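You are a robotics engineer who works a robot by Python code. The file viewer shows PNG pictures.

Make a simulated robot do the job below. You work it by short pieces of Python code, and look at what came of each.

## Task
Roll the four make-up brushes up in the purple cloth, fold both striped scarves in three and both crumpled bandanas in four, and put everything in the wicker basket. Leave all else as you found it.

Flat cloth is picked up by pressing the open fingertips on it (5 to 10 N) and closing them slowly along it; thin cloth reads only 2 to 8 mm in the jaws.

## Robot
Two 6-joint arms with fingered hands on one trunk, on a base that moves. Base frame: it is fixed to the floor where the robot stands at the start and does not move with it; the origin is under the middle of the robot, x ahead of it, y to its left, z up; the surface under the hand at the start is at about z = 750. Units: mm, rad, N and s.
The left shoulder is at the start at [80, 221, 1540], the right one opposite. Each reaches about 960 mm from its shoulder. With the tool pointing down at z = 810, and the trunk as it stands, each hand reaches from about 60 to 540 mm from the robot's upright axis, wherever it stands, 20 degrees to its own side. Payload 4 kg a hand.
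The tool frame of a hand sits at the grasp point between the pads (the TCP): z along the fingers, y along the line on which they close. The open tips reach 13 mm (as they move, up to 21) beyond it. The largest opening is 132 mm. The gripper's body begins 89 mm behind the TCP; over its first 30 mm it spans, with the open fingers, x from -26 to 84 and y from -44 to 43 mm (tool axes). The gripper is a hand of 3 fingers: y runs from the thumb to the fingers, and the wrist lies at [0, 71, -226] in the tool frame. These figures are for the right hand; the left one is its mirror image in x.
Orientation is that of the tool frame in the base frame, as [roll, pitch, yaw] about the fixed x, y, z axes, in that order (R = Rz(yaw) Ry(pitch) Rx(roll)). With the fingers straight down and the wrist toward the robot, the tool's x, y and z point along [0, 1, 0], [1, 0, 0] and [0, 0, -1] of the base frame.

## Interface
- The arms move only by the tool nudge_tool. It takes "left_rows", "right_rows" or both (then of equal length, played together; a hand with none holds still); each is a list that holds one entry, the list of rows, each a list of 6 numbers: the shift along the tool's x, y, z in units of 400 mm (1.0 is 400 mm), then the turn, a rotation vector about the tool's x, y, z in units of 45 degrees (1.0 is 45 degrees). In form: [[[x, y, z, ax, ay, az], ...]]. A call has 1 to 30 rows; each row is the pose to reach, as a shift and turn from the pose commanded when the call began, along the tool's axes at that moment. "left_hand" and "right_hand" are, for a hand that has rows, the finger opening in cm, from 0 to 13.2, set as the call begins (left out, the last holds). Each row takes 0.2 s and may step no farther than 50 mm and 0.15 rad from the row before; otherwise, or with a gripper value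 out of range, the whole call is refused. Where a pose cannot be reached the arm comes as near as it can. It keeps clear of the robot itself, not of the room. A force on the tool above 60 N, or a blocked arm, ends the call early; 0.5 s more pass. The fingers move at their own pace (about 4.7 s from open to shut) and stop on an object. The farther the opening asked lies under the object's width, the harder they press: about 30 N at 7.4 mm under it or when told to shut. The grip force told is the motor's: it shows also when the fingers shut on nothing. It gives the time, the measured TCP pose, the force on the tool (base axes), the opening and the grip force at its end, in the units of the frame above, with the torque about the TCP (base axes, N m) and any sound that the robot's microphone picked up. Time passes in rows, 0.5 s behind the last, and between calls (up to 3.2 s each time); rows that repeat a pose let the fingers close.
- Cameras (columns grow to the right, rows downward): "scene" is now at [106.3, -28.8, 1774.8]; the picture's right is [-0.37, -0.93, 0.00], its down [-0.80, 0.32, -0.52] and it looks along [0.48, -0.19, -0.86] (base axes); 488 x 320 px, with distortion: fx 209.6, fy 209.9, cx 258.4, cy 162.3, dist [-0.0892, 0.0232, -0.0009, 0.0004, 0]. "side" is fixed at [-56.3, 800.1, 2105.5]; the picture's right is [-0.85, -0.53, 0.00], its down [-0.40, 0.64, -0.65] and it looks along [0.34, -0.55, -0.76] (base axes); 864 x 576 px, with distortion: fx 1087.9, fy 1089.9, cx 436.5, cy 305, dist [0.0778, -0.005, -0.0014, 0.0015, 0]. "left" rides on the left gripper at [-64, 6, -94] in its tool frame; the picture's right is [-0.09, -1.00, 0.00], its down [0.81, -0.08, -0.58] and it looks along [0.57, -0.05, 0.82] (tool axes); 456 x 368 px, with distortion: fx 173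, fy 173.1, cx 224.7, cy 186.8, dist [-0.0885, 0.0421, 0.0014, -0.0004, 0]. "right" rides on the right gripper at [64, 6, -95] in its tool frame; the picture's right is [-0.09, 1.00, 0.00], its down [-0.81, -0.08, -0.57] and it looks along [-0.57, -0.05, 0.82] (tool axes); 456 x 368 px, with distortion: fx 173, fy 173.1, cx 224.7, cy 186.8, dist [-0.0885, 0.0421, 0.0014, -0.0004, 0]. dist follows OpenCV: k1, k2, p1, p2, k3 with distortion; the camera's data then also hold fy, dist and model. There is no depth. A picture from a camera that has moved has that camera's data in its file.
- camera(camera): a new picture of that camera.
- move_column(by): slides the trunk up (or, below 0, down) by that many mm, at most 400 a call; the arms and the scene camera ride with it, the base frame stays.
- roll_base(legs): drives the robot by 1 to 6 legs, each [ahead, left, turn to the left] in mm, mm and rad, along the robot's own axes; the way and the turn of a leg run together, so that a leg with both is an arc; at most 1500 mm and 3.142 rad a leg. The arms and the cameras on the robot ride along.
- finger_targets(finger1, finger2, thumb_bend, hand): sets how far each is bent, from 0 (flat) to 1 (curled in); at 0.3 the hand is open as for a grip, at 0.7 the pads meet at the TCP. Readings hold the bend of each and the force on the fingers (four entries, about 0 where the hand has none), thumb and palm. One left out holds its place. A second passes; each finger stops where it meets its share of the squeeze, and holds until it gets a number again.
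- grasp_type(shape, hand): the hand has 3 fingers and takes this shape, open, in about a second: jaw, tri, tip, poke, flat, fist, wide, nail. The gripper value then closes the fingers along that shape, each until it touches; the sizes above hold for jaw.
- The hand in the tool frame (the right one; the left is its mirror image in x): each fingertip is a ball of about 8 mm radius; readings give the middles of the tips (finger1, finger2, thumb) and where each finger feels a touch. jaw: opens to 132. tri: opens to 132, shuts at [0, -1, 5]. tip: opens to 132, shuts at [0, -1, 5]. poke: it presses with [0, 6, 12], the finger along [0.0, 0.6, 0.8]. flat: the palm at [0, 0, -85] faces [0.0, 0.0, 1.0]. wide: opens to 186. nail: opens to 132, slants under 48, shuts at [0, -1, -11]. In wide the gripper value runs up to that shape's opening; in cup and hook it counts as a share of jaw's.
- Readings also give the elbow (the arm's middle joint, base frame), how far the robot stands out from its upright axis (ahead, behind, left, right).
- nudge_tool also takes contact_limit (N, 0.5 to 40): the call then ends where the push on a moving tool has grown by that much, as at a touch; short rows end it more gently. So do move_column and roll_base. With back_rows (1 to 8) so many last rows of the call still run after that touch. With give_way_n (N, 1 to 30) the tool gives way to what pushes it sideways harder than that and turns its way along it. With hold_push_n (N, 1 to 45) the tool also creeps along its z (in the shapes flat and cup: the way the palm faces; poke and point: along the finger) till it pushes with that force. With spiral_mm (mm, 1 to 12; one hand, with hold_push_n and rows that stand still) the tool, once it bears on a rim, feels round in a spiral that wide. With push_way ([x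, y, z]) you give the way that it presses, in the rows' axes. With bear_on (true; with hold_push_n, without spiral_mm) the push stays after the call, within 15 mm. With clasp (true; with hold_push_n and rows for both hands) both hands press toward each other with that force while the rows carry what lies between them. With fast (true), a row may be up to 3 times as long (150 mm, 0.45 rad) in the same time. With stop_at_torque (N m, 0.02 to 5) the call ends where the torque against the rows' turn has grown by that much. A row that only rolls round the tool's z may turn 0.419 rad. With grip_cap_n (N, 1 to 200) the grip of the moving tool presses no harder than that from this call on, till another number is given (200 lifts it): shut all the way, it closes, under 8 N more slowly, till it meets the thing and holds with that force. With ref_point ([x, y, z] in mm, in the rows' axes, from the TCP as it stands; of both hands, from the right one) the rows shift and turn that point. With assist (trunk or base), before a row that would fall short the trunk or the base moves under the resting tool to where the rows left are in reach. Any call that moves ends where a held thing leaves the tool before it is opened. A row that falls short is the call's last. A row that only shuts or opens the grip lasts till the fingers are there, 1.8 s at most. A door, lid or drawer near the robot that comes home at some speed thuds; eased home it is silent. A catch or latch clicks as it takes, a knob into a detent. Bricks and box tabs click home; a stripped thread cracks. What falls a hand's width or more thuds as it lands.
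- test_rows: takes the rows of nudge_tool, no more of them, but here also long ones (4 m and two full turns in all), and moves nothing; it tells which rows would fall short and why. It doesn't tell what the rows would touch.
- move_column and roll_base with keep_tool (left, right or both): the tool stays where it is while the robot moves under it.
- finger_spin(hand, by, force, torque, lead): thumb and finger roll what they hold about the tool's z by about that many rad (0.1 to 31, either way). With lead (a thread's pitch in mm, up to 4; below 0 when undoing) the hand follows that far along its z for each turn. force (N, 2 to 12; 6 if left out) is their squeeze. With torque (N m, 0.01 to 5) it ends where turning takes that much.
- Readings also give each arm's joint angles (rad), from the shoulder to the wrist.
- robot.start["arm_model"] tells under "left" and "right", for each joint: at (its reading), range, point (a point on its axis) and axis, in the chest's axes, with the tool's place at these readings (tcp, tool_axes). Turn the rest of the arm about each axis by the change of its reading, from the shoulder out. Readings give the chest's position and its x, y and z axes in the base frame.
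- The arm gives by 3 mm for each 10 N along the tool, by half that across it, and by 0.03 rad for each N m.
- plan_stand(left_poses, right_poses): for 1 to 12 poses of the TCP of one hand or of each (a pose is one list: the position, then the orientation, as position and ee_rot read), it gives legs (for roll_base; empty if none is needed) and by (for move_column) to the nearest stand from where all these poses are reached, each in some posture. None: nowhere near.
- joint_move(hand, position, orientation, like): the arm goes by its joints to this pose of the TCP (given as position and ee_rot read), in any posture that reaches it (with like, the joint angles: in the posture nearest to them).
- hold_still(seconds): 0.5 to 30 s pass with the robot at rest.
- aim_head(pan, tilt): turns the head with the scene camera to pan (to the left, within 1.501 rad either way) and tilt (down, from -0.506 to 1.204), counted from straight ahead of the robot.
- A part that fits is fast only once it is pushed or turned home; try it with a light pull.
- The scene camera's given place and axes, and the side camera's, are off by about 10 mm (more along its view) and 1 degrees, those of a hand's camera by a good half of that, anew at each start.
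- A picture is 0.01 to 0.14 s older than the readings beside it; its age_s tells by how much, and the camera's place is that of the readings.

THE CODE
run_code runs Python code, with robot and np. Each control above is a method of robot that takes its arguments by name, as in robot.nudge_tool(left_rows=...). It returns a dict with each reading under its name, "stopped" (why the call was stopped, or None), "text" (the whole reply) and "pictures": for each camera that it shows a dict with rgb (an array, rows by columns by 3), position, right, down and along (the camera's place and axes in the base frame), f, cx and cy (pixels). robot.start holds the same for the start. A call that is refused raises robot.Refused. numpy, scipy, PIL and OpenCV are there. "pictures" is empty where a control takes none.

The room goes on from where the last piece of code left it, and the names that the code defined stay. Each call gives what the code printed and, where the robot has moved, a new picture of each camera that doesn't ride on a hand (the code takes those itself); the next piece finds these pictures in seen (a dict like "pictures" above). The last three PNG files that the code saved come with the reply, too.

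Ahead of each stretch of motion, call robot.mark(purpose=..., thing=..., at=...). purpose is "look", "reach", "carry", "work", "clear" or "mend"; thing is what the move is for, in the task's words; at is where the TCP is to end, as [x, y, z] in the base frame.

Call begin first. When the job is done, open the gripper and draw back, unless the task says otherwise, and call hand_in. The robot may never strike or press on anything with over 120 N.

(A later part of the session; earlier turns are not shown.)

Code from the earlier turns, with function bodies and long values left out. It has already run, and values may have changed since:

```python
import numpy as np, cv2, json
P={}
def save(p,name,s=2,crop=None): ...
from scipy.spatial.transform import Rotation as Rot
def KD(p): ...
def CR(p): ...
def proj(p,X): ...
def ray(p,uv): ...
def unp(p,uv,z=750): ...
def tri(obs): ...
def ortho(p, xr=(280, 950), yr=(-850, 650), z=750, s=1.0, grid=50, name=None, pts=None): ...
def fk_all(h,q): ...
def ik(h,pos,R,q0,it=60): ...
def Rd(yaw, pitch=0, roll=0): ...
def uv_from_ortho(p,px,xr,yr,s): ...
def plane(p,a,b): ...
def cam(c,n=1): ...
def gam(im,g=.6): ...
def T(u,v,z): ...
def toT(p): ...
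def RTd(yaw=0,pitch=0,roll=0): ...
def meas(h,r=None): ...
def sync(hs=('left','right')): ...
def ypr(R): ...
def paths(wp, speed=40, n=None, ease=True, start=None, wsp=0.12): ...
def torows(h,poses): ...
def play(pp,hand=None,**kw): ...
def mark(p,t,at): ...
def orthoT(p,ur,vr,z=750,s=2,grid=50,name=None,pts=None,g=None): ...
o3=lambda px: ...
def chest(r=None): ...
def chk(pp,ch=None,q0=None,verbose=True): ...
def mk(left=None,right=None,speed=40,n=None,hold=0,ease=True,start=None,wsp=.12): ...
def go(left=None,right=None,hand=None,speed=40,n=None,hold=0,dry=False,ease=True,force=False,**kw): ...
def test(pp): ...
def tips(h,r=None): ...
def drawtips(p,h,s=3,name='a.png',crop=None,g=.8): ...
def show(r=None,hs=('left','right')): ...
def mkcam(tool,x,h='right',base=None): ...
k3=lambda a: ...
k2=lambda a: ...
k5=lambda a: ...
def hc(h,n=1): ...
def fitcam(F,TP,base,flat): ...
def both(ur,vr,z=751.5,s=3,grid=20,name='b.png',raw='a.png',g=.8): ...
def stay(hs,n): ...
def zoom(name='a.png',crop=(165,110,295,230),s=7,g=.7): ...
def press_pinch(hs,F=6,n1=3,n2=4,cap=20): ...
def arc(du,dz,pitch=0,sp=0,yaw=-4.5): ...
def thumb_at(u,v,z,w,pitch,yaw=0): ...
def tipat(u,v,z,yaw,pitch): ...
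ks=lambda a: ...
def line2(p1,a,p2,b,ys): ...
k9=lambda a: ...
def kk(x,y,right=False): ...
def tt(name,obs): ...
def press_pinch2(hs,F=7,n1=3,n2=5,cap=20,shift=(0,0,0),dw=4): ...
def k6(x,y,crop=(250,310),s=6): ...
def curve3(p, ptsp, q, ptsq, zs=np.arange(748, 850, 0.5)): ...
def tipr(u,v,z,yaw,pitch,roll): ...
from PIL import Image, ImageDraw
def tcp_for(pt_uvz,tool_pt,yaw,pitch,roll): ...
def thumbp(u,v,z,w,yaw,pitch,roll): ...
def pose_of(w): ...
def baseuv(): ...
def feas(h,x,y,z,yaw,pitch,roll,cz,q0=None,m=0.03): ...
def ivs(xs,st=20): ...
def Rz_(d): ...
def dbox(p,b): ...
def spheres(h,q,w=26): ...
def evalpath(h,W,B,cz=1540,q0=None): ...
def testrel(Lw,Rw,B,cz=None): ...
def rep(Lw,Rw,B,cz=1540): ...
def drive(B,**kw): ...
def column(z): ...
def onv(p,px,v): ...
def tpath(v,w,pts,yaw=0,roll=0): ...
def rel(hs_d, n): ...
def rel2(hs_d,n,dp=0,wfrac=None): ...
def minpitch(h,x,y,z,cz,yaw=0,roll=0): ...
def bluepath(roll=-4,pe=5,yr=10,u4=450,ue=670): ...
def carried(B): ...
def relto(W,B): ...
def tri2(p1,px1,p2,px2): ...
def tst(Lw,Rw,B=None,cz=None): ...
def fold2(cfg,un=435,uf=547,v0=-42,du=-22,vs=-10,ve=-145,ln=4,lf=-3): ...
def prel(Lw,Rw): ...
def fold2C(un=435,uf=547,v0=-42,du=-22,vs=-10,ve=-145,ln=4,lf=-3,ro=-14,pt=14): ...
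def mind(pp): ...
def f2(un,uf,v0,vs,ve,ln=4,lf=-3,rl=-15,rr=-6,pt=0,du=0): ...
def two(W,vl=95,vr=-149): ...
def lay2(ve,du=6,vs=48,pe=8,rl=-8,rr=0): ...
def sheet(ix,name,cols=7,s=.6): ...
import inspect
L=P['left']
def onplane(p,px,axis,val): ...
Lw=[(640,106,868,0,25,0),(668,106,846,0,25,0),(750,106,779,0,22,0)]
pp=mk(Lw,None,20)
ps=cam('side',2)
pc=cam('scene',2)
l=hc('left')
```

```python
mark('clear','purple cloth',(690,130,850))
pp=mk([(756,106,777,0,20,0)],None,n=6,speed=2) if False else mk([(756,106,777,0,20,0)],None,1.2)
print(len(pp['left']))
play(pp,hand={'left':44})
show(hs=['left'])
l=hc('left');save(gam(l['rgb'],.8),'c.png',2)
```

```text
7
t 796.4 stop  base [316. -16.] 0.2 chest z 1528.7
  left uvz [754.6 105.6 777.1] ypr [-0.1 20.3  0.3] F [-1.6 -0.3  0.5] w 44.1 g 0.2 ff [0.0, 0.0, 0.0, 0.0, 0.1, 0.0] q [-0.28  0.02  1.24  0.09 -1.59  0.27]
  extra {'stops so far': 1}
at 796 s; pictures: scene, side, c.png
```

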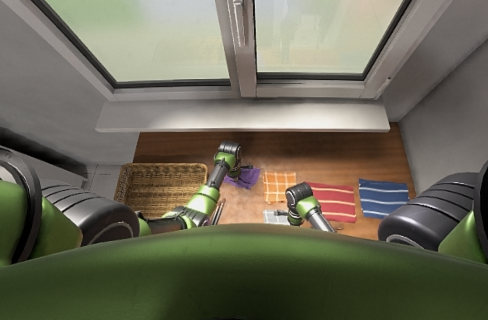

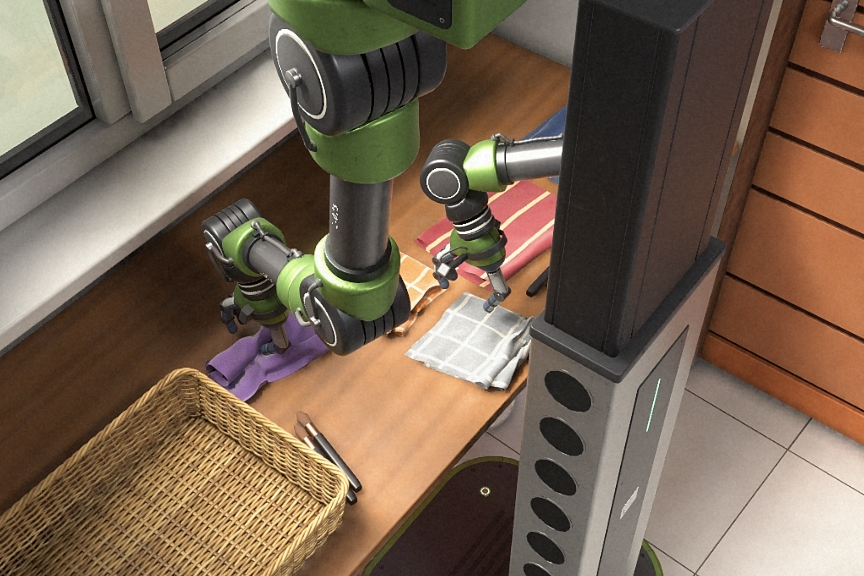

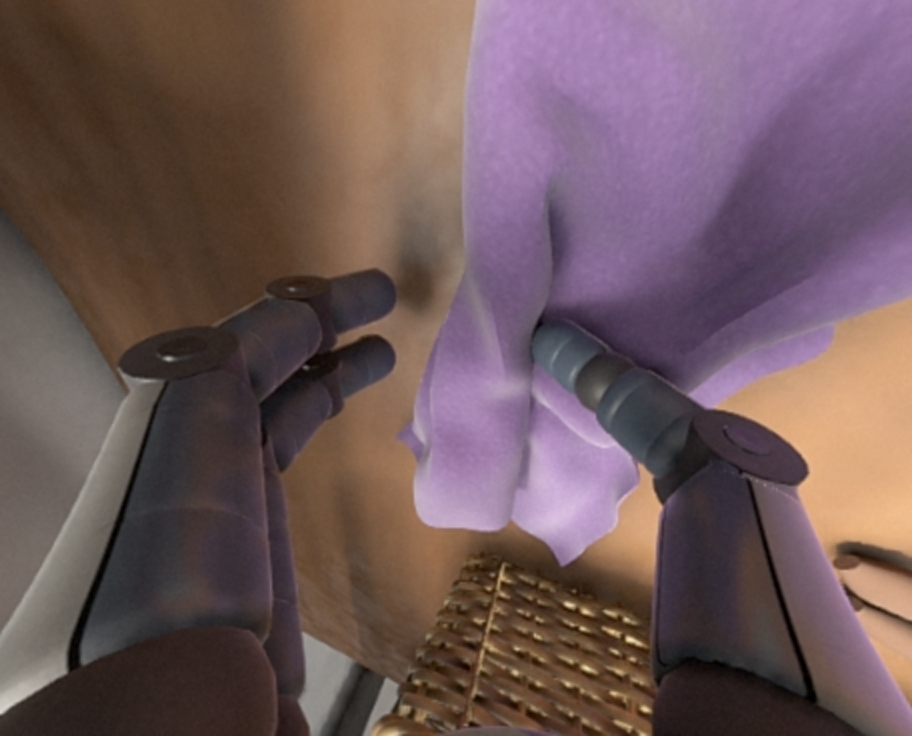

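```python
mark('reach','make-up brushes',(640,150,850))
pp=mk([(750,106,805,0,20,0),(650,135,850,0,20,2)],None,35);test(pp)
play(pp)
show(hs=['left'])
ps=cam('side',2); pc=cam('scene',2)
save(ps,'a.png',3,(130,220,510,520))
l=hc('left');save(gam(l['rgb'],.8),'c.png',2)
Image.fromarray(np.hstack([orthoT(l,(400,850),(-60,290),756,2,25,g=.8),orthoT(ps,(400,850),(-60,290),756,2,25,g=.8)])).save('b.png')
```

```text
test 6 rows: ['every row is in reach']
t 798.2 stop  base [316. -16.] 0.2 chest z 1528.7
  left uvz [648.6 134.2 850.5] ypr [-0.1 20.3  2. ] F [-0.4 -0.5  1. ] w 44.1 g 0.1 ff [0.0, 0.0, 0.0, 0.0, 0.1, 0.0] q [-0.32 -0.32  1.78  0.07 -1.8   0.32]
  extra {'stops so far': 1}
at 798 s; pictures: scene, side, a.png, c.png, b.png
```

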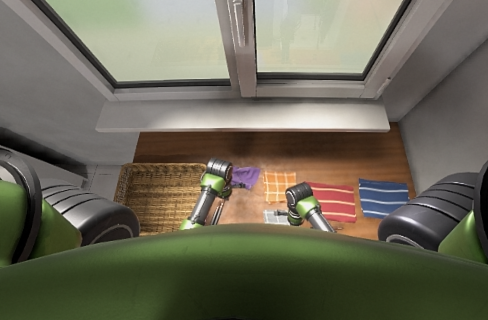

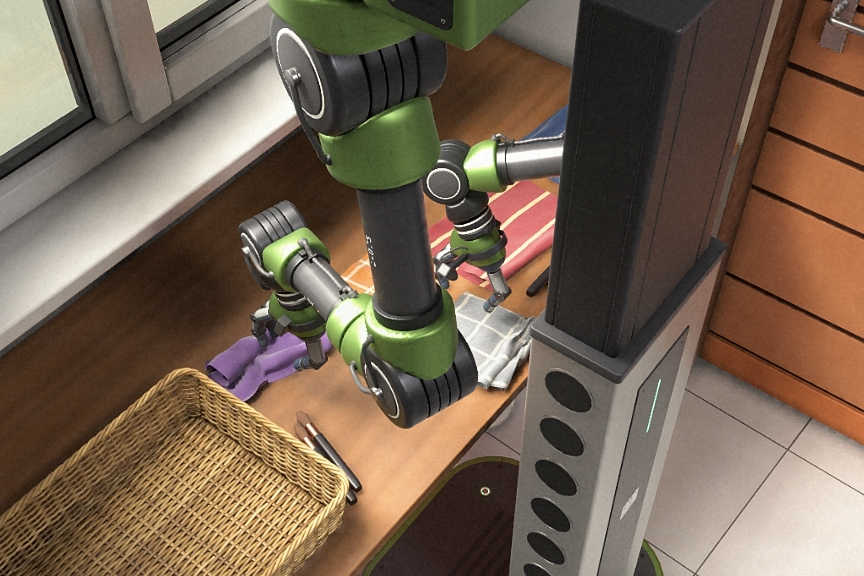

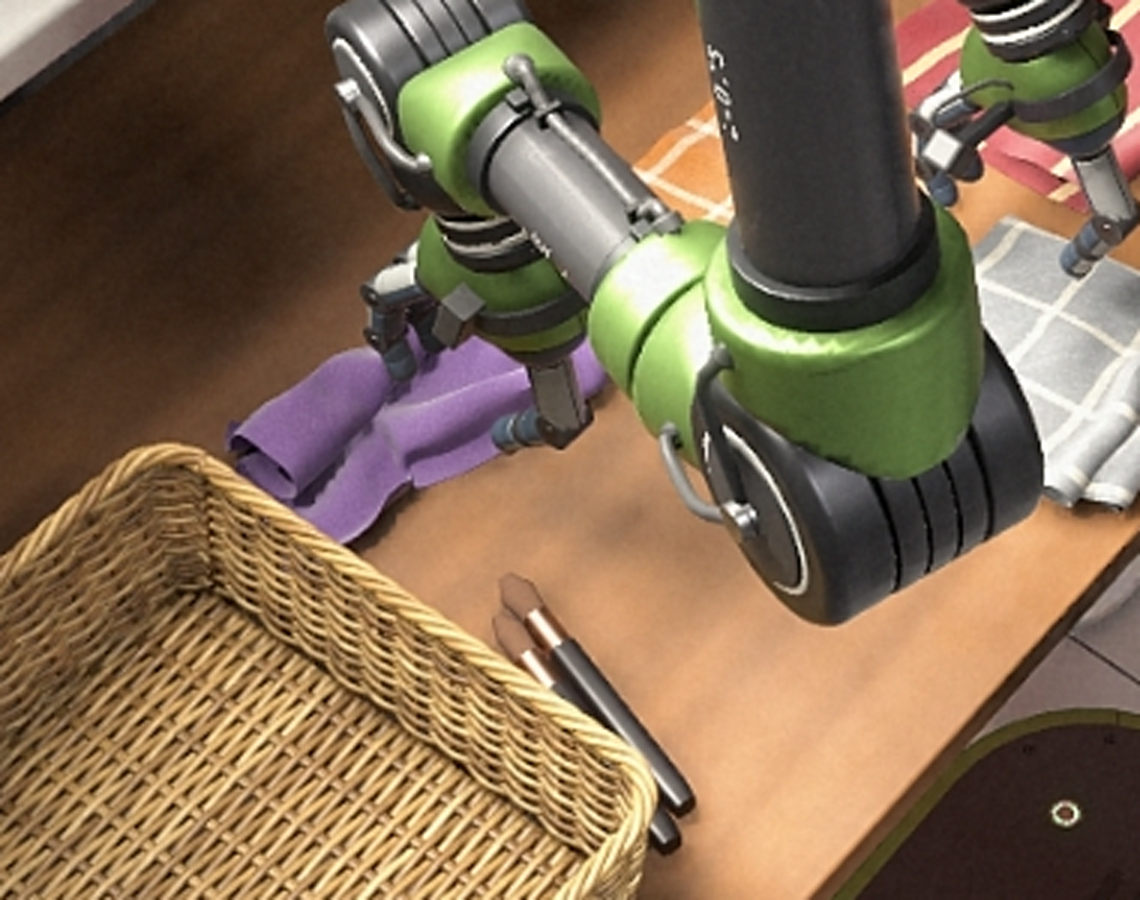

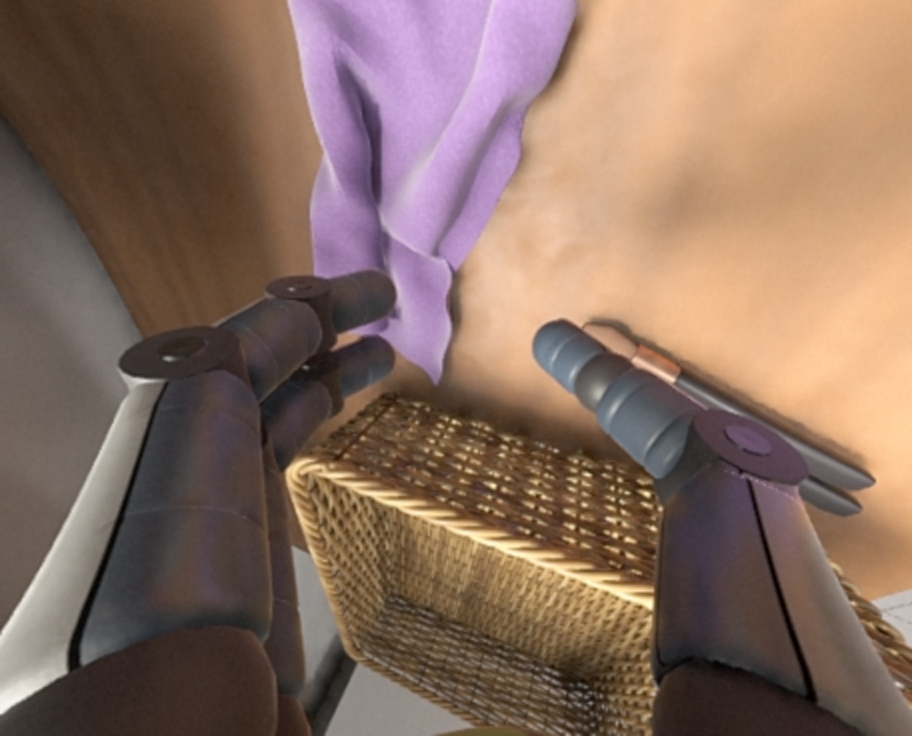

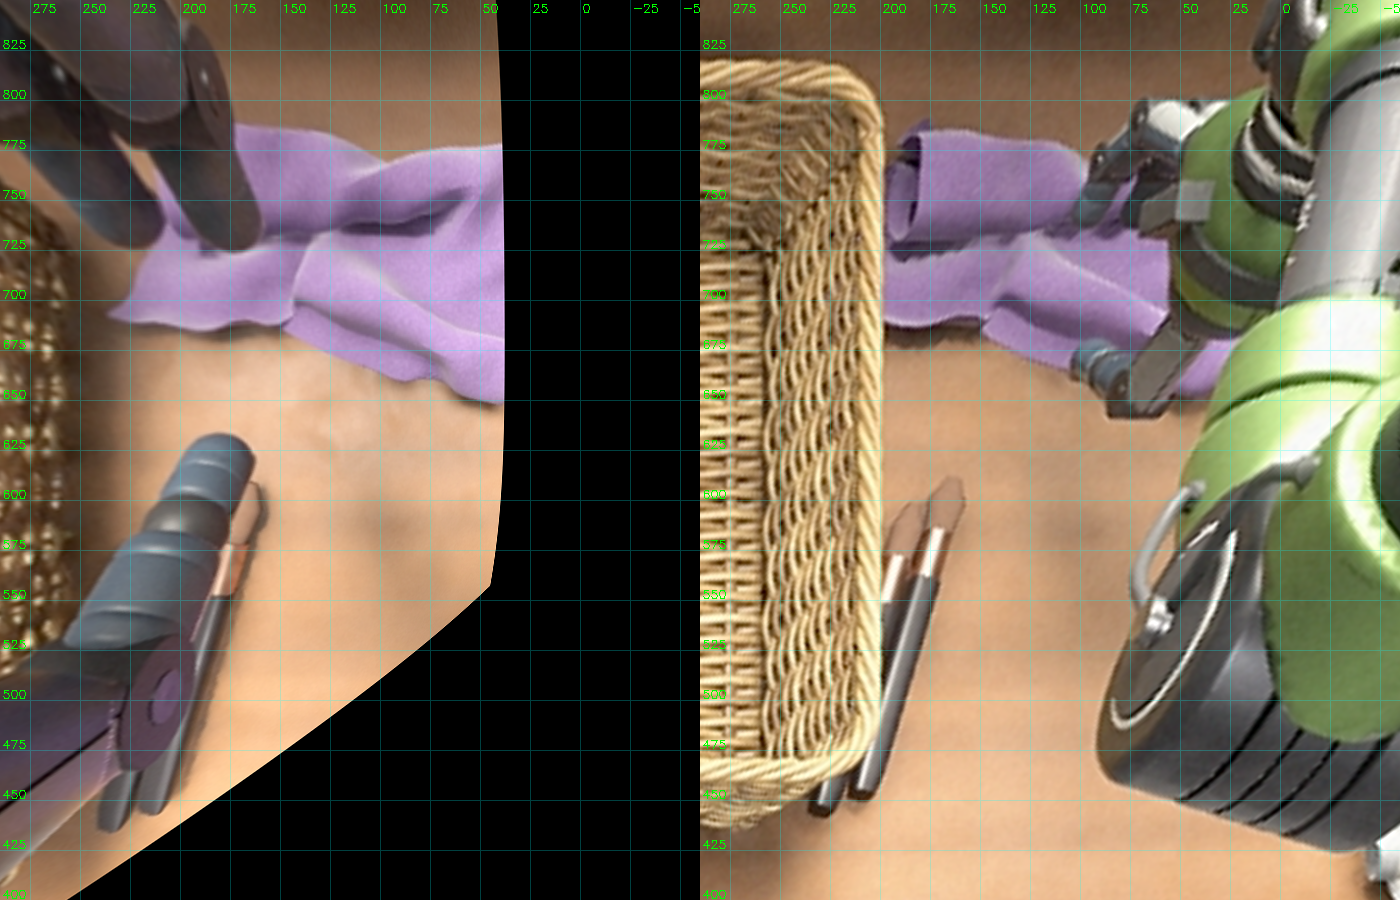

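```python
# brush lines from both views at z=758.5
a=orthoT(l,(420,630),(140,270),759,5,10,g=.8);b=orthoT(ps,(420,630),(140,270),759,5,10,g=.8)
Image.fromarray(np.hstack([a,b])).save('a.png')
w=44
W=[thumbp(552,205,815,w,-16,18,12),thumbp(547,219,780,w,-16,18,12),thumbp(546,219,761.5,w,-16,18,12)]
print(np.round(W,1))
pp=mk(W,None,30);test(pp)
```

```text
[[578.5 194.  826.2 -16.   18.   12. ]
 [573.5 208.  791.2 -16.   18.   12. ]
 [572.5 208.  772.7 -16.   18.   12. ]]
test 7 rows: ['every row is in reach']
at 798 s; pictures: scene, side, a.png
```

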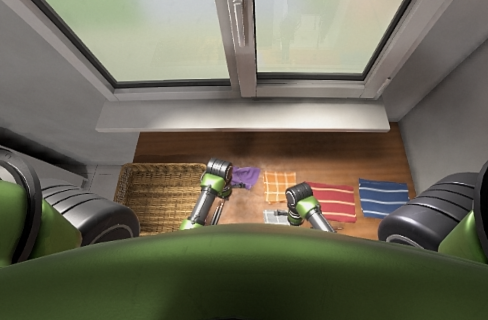

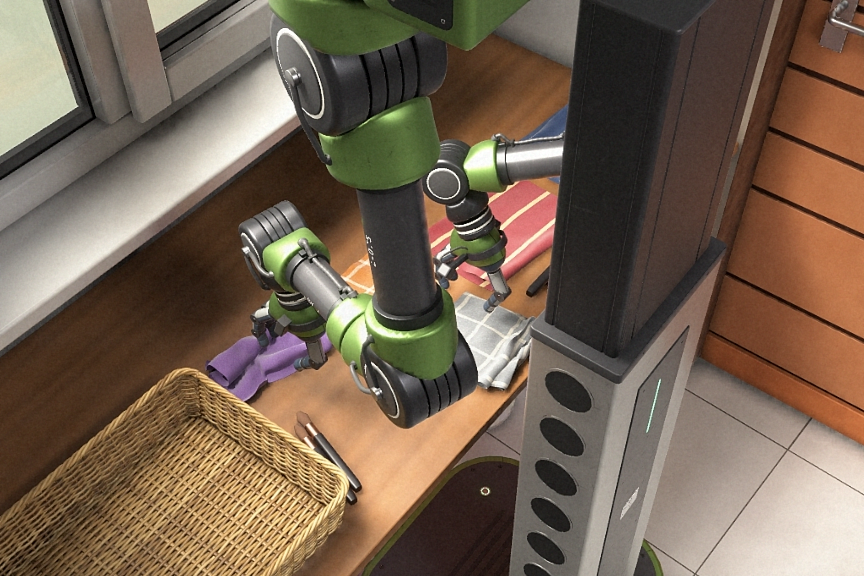

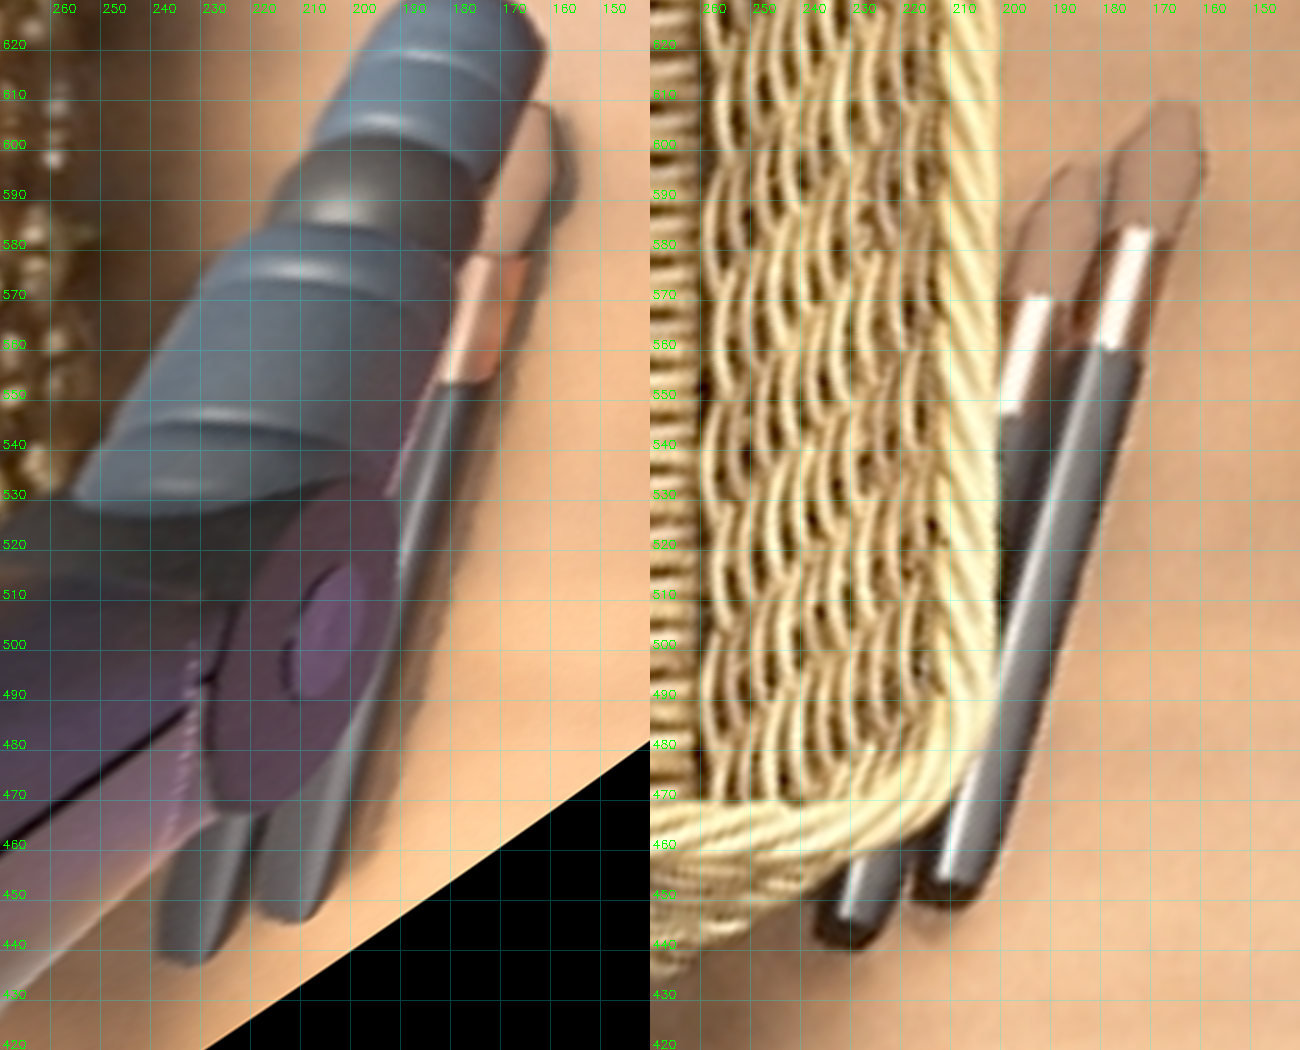

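```python
def ypr_(R):
    z=R[:,2];p=np.degrees(np.arcsin(z[0]));r=np.degrees(np.arctan2(z[1],-z[2]))
    y=Rot.from_euler('yx',[-p,r],degrees=True).as_matrix().T@R[:,1]
    return np.degrees(np.arctan2(y[1],y[0])),p,r
def thumbq(u,v,z,w,yaw,tp,tr):
    R=Rot.from_euler('z',yaw,degrees=True).as_matrix()@Rd(0,tp,tr)
    return thumbp(u,v,z,w,*ypr_(R))
w=44
W=[thumbq(562,200,815,w,-12,17,14),thumbq(553,215,783,w,-16,16,15),thumbq(552,216,761.5,w,-16,16,15)]
print(np.round(W,1))
piv=np.array([438,222.])
A=[]
for k in range(1,8):
    f=k/7; ang=np.radians(-3-76*f); rr=114
    c=piv+np.array([-4*f,0])
    A.append(thumbq(c[0]+rr*np.cos(ang),c[1]+rr*np.sin(ang),761,w,-16-66*f,16,15-20*f))
print(np.round(A,1))
pp=mk(W+A,None,30);test(pp)
```

```text
[[588.6 191.1 827.7 -12.4  19.5  10.1]
 [579.1 204.1 795.2 -16.4  19.5  10. ]
 [578.1 205.1 773.7 -16.4  19.5  10. ]]
[[572.4 180.2 773.4 -26.5  19.6   3.9]
 [562.3 156.6 773.5 -36.5  18.4  -1.8]
 [548.1 135.  773.6 -46.1  15.8  -6.9]
 [530.3 116.3 773.6 -55.4  12.2 -11. ]
 [509.3 100.9 773.6 -64.2   7.8 -14. ]
 [485.9  89.5 773.6 -72.7   2.8 -15.9]
 [460.8  82.4 773.6 -80.9  -2.6 -16.6]]
test 17 rows: ['every row is in reach']
at 798 s; pictures: scene, side
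```

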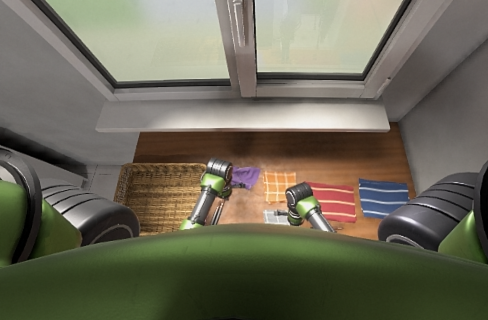

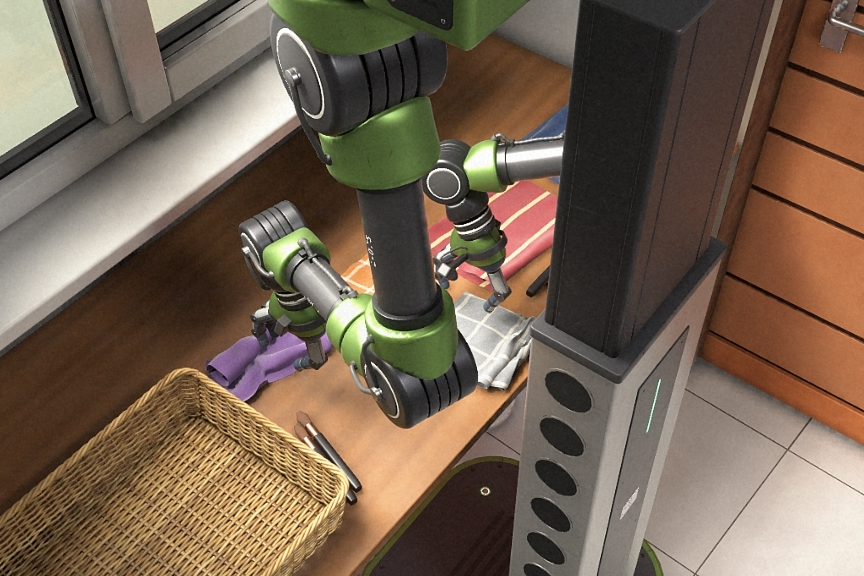

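```python
mark('reach','make-up brushes',W[2][:3])
pp=mk(W[:2],None,30);play(pp)
show(hs=['left'])
l=hc('left');save(gam(l['rgb'],.8),'c.png',2)
ps=cam('side',2);save(ps,'a.png',3,(160,260,540,560))
print(np.round(toT(tips('left')),1))
```

```text
t 799.8 stop  base [316. -16.] 0.2 chest z 1528.7
  left uvz [577.1 203.6 796.2] ypr [-16.4  19.5  10.1] F [-0.6 -0.4  1.6] w 44.1 g 0.0 ff [0.0, 0.0, 0.1, 0.1, 0.0, 0.1] q [-0.35 -0.45  1.68 -0.21 -1.67  0.15]
  extra {'stops so far': 1}
[[602.7 182.8 796. ]
 [609.2 206.1 801.7]
 [550.6 214.5 784.5]]
at 800 s; pictures: scene, side, c.png, a.png
```

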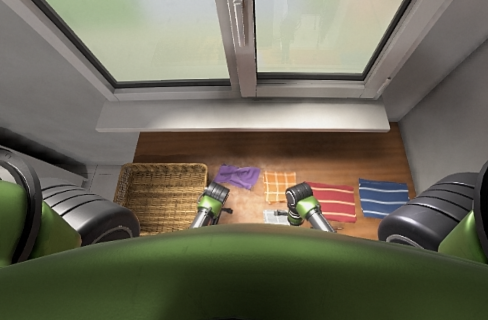

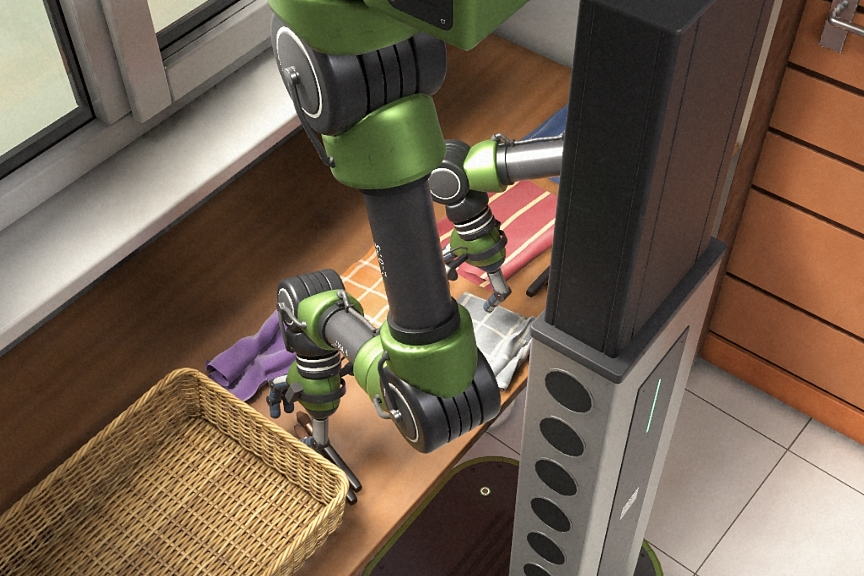

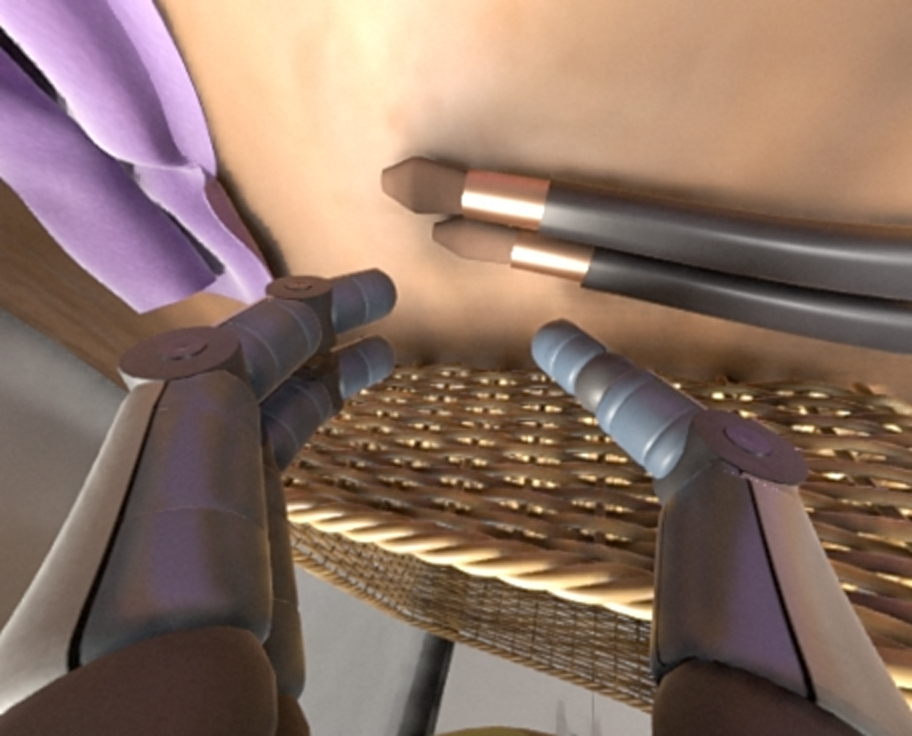

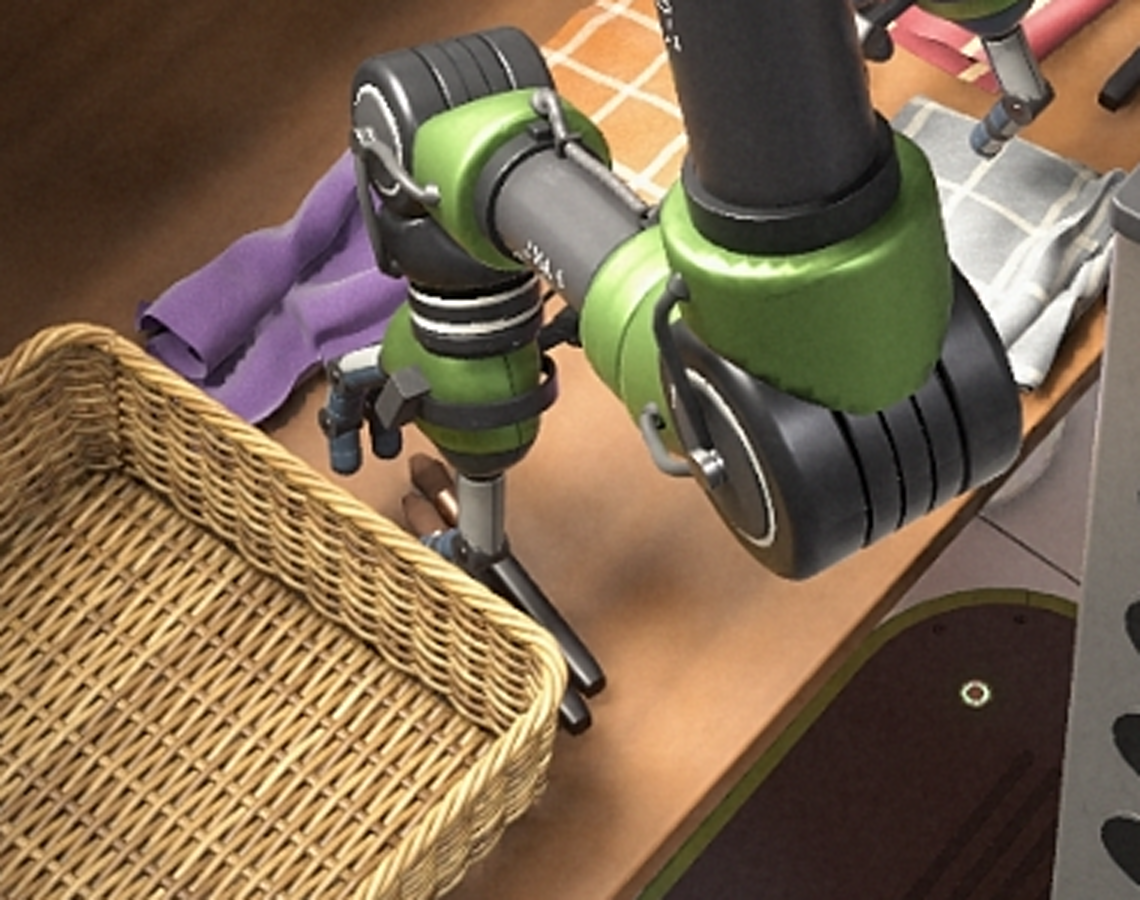

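```python
a=orthoT(l,(480,630),(140,270),758.5,6,10,g=.8,pts=toT(tips('left')))
Image.fromarray(a).save('a.png')
```

```text
at 800 s; pictures: a.png
```

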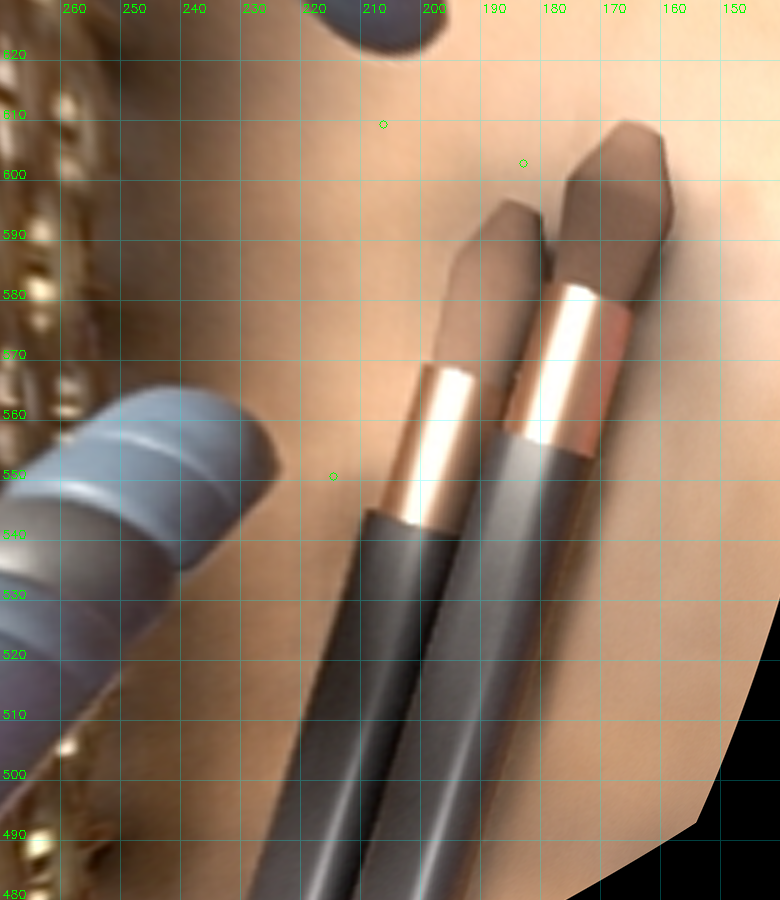

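```python
mark('mend','make-up brushes',A[2][:3])
A=[]
for k in range(1,8):
    f=k/7; ang=np.radians(-3-76*f); rr=114
    c=piv+np.array([-4*f,0])
    A.append(thumbq(c[0]+rr*np.cos(ang),c[1]+rr*np.sin(ang),760.5,w,-16-66*f,16,15-20*f))
pp=mk([thumbq(553,218,760.5,w,-16,16,15)]+A[:3],None,11)
play(pp)
show(hs=['left']);print(np.round(toT(tips('left')),1))
l=hc('left');save(gam(l['rgb'],.8),'c.png',2)
ps=cam('side',2)
Image.fromarray(np.hstack([orthoT(l,(380,630),(20,270),758.5,3,20,g=.8,pts=toT(tips('left'))),orthoT(ps,(380,630),(20,270),758.5,3,20,g=.8)])).save('a.png')
```

```text
t 802.5 stop  base [316. -16.] 0.2 chest z 1528.7
  left uvz [546.7 134.5 774. ] ypr [-45.9  15.9  -6.8] F [-1.7 -0.6  1.2] w 43.5 g 0.1 ff [0.1, 0.0, 0.1, 0.0, 0.2, 0.1] q [-0.6  -0.47  1.64 -0.17 -1.57 -0.11]
  extra {'stops so far': 1}
[[559.5 104.2 775.7]
 [576.6 122.1 777.8]
 [527.1 155.4 761.9]]
at 803 s; pictures: scene, side, c.png, a.png
```

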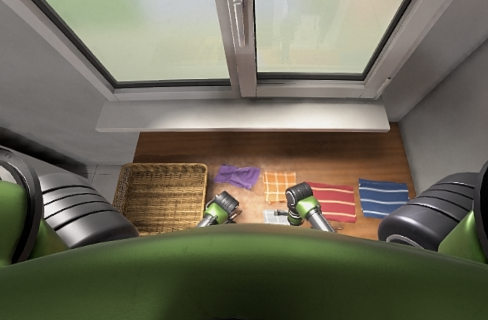

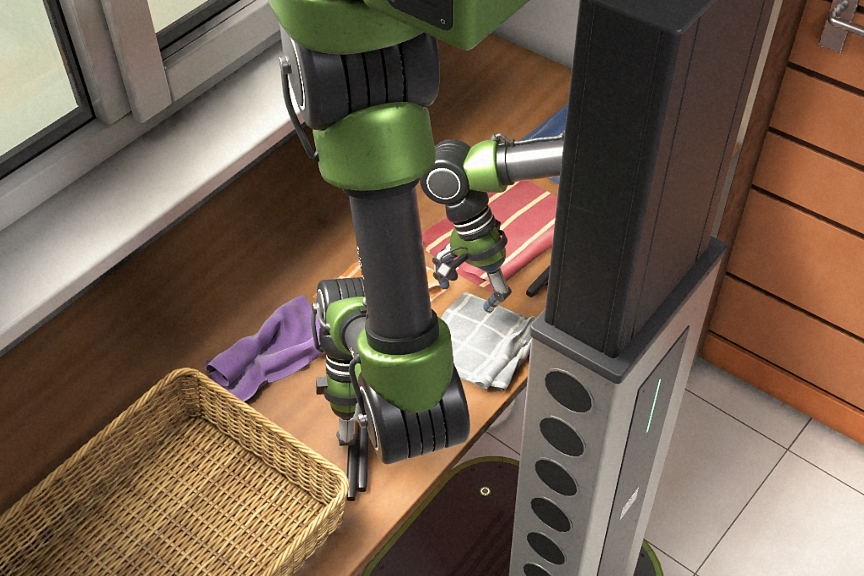

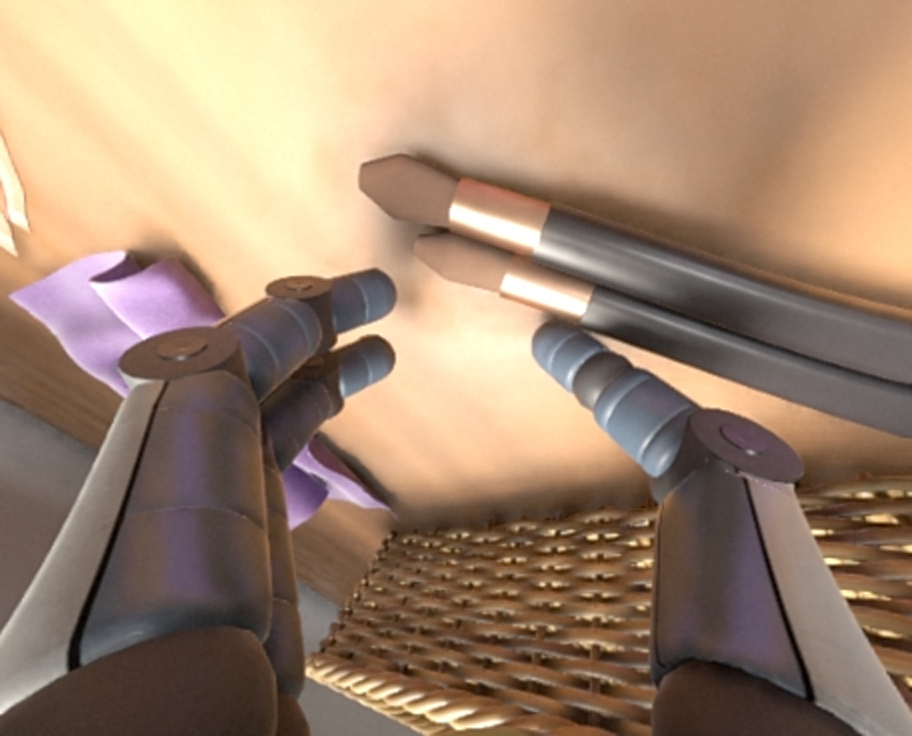

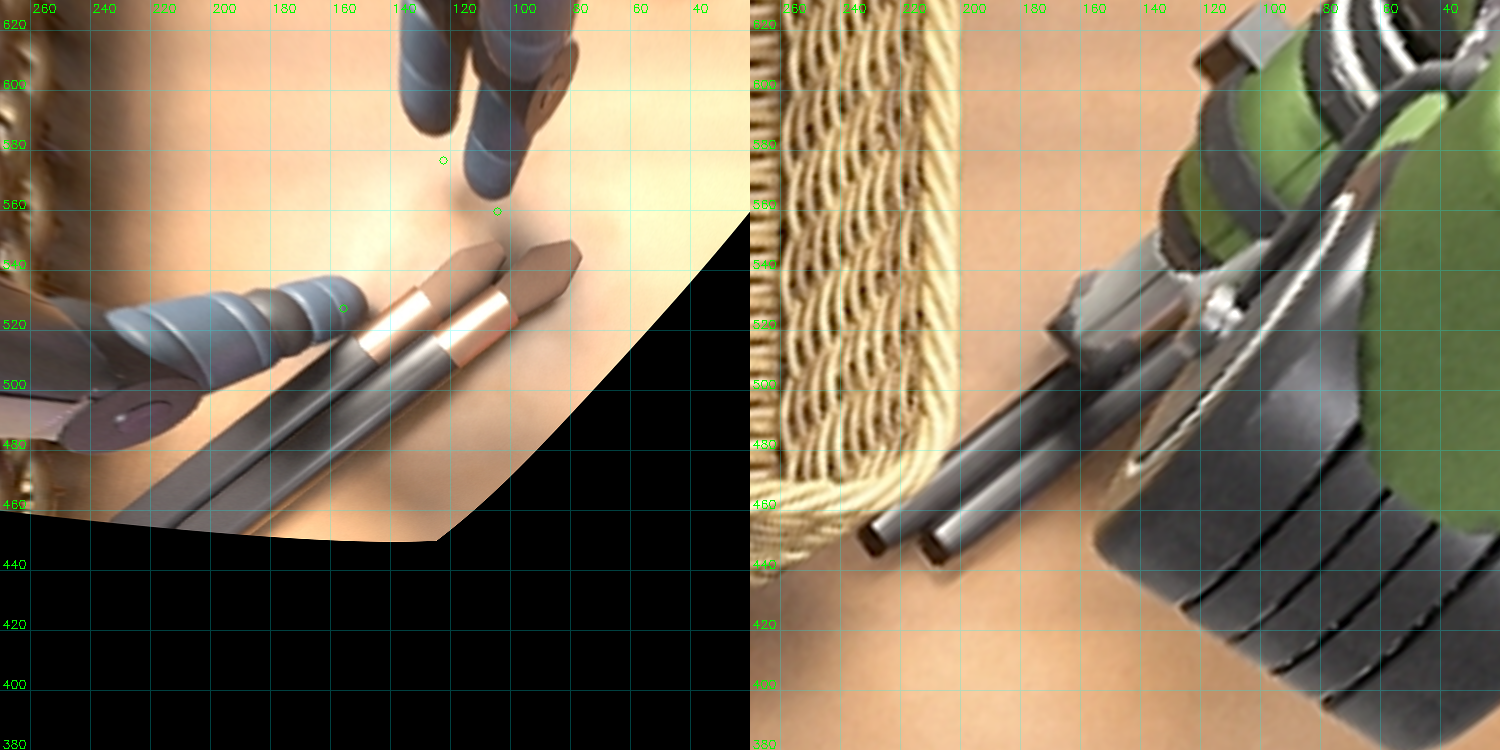

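```python
A2=[thumbq(510,140,760,w,-55,16,3),thumbq(492,128,760,w,-66,16,0),thumbq(475,120,760,w,-76,16,-2),thumbq(457,116,760,w,-85,16,-4)]
mark('mend','make-up brushes',A2[-1][:3])
pp=mk(A2,None,12);test(pp)
play(pp)
show(hs=['left']);print(np.round(toT(tips('left')),1))
l=hc('left');save(gam(l['rgb'],.8),'c.png',2)
ps=cam('side',2)
Image.fromarray(np.hstack([orthoT(l,(380,830),(-50,270),756,2.2,20,g=.8,pts=toT(tips('left'))),orthoT(ps,(380,830),(-50,270),756,2.2,20,g=.8)])).save('a.png')
```

```text
test 10 rows: ['every row is in reach']
t 804.9 stop  base [316. -16.] 0.2 chest z 1528.7
  left uvz [459.4  87.6 773.5] ypr [-83.9  -2.3 -15.9] F [ 0.2 -0.3  1.9] w 42.2 g 0.0 ff [0.0, 0.0, 0.0, 0.1, 2.5, 0.0] q [-1.   -0.51  1.66 -0.14 -1.56 -0.47]
  extra {'left_touch': [None, None, [4.8, -33.0, 13.9]], 'stops so far': 1}
[[449.9  56.2 777.3]
 [474.5  58.7 774.9]
 [456.  116.  761.6]]
at 805 s; pictures: scene, side, c.png, a.png
```

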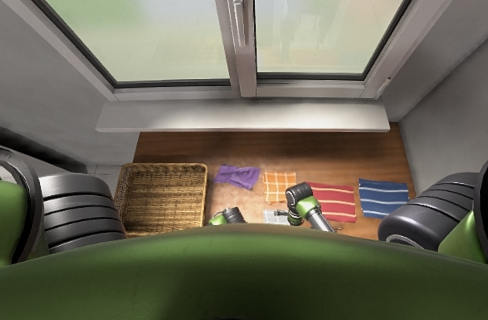

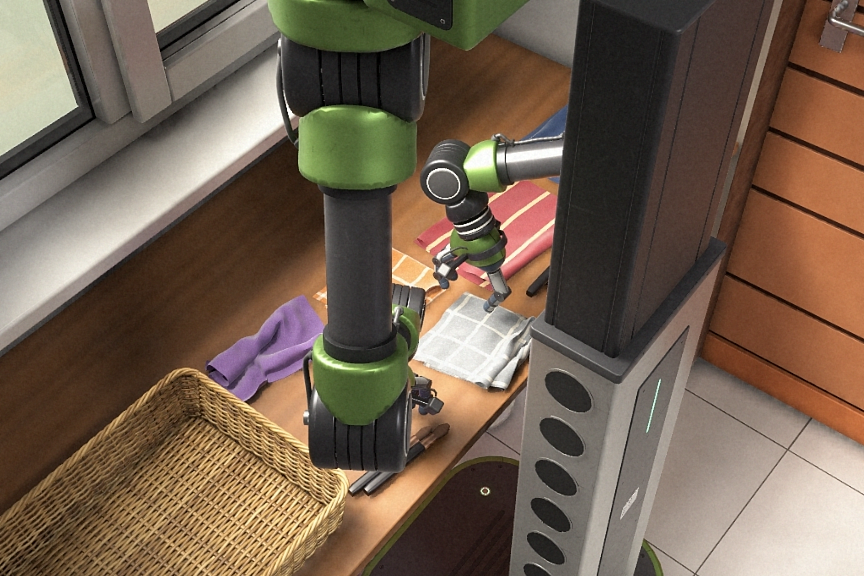

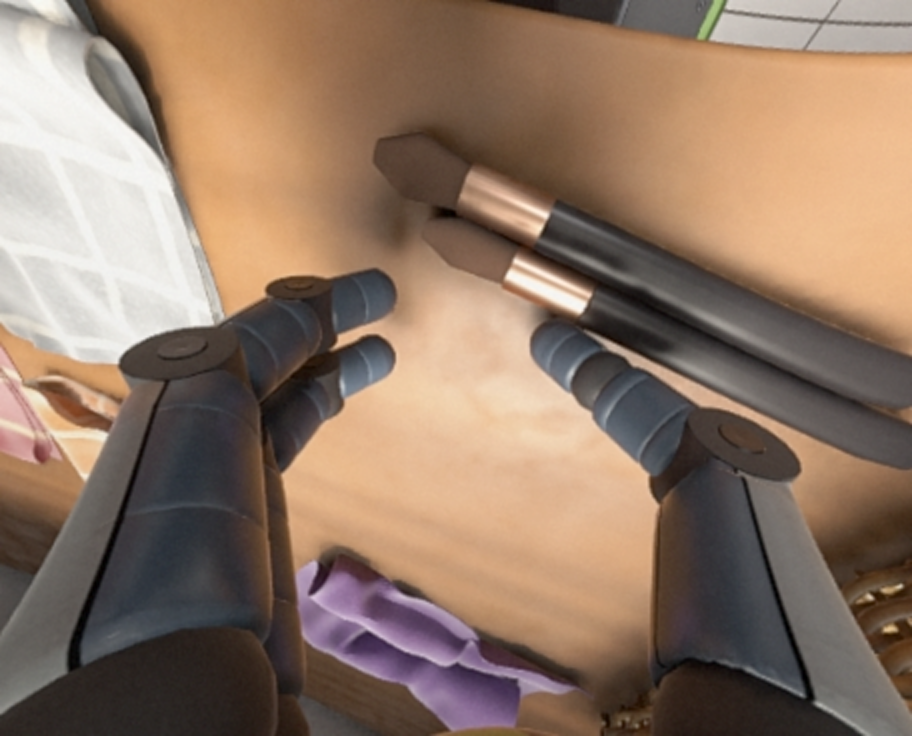

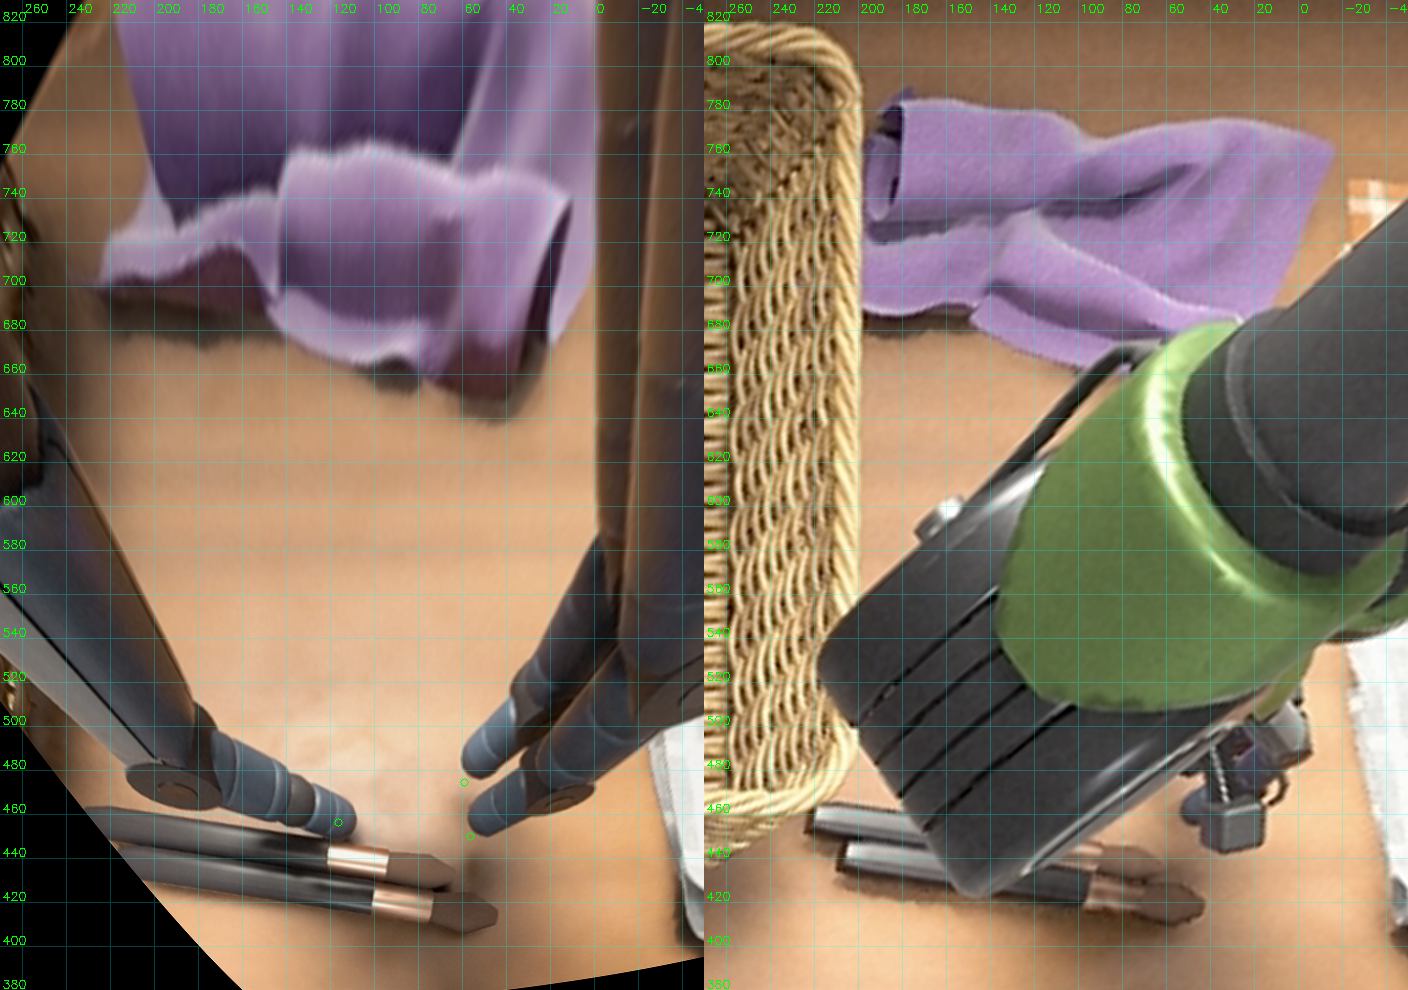

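```python
Lw=[(540,170,850,0,15,0),thumbp(703,210,760.5,44,0,20,8),thumbp(600,205,760.5,44,0,20,8),thumbp(490,200,760.5,44,0,18,8),(470,170,800,0,3,0),(437,140,766,-8,0,0),(560,110,790,0,0,0)]
Rw=[(520,-35,840,0,8,0),thumbp(675,25,760.5,44,0,20,0),thumbp(600,15,760.5,44,0,20,0),thumbp(490,8,760.5,44,0,18,0),(490,-150,800,0,3,0),(461,-315,766,0,0,0),(560,-110,790,0,0,0)]
for B,cz in [((300,100,0),1529),((300,100,0),1560),((290,60,0),1560),((290,60,0),1529),((285,90,0),1545)]:
    print(B,cz,tst(Lw,Rw,B,cz))
```

```text
(300, 100, 0) 1529 ["right hand would fall short: row 6, 7 (row 6: the arm would meet the robot's body; short by 155.0 mm and 0.035 rad; another posture of the arm reaches"]
(300, 100, 0) 1560 ["right hand would fall short: row 6, 7 (row 6: the arm would meet the robot's body; short by 151.0 mm and 0.035 rad; another posture of the arm reaches"]
(290, 60, 0) 1560 ['every row is in reach']
(290, 60, 0) 1529 ["right hand would fall short: row 6, 7 (row 6: the arm would meet the robot's body; short by 110.0 mm and 0.035 rad; another posture of the arm reaches"]
(285, 90, 0) 1545 ['every row is in reach']
at 805 s; pictures: scene, side
```

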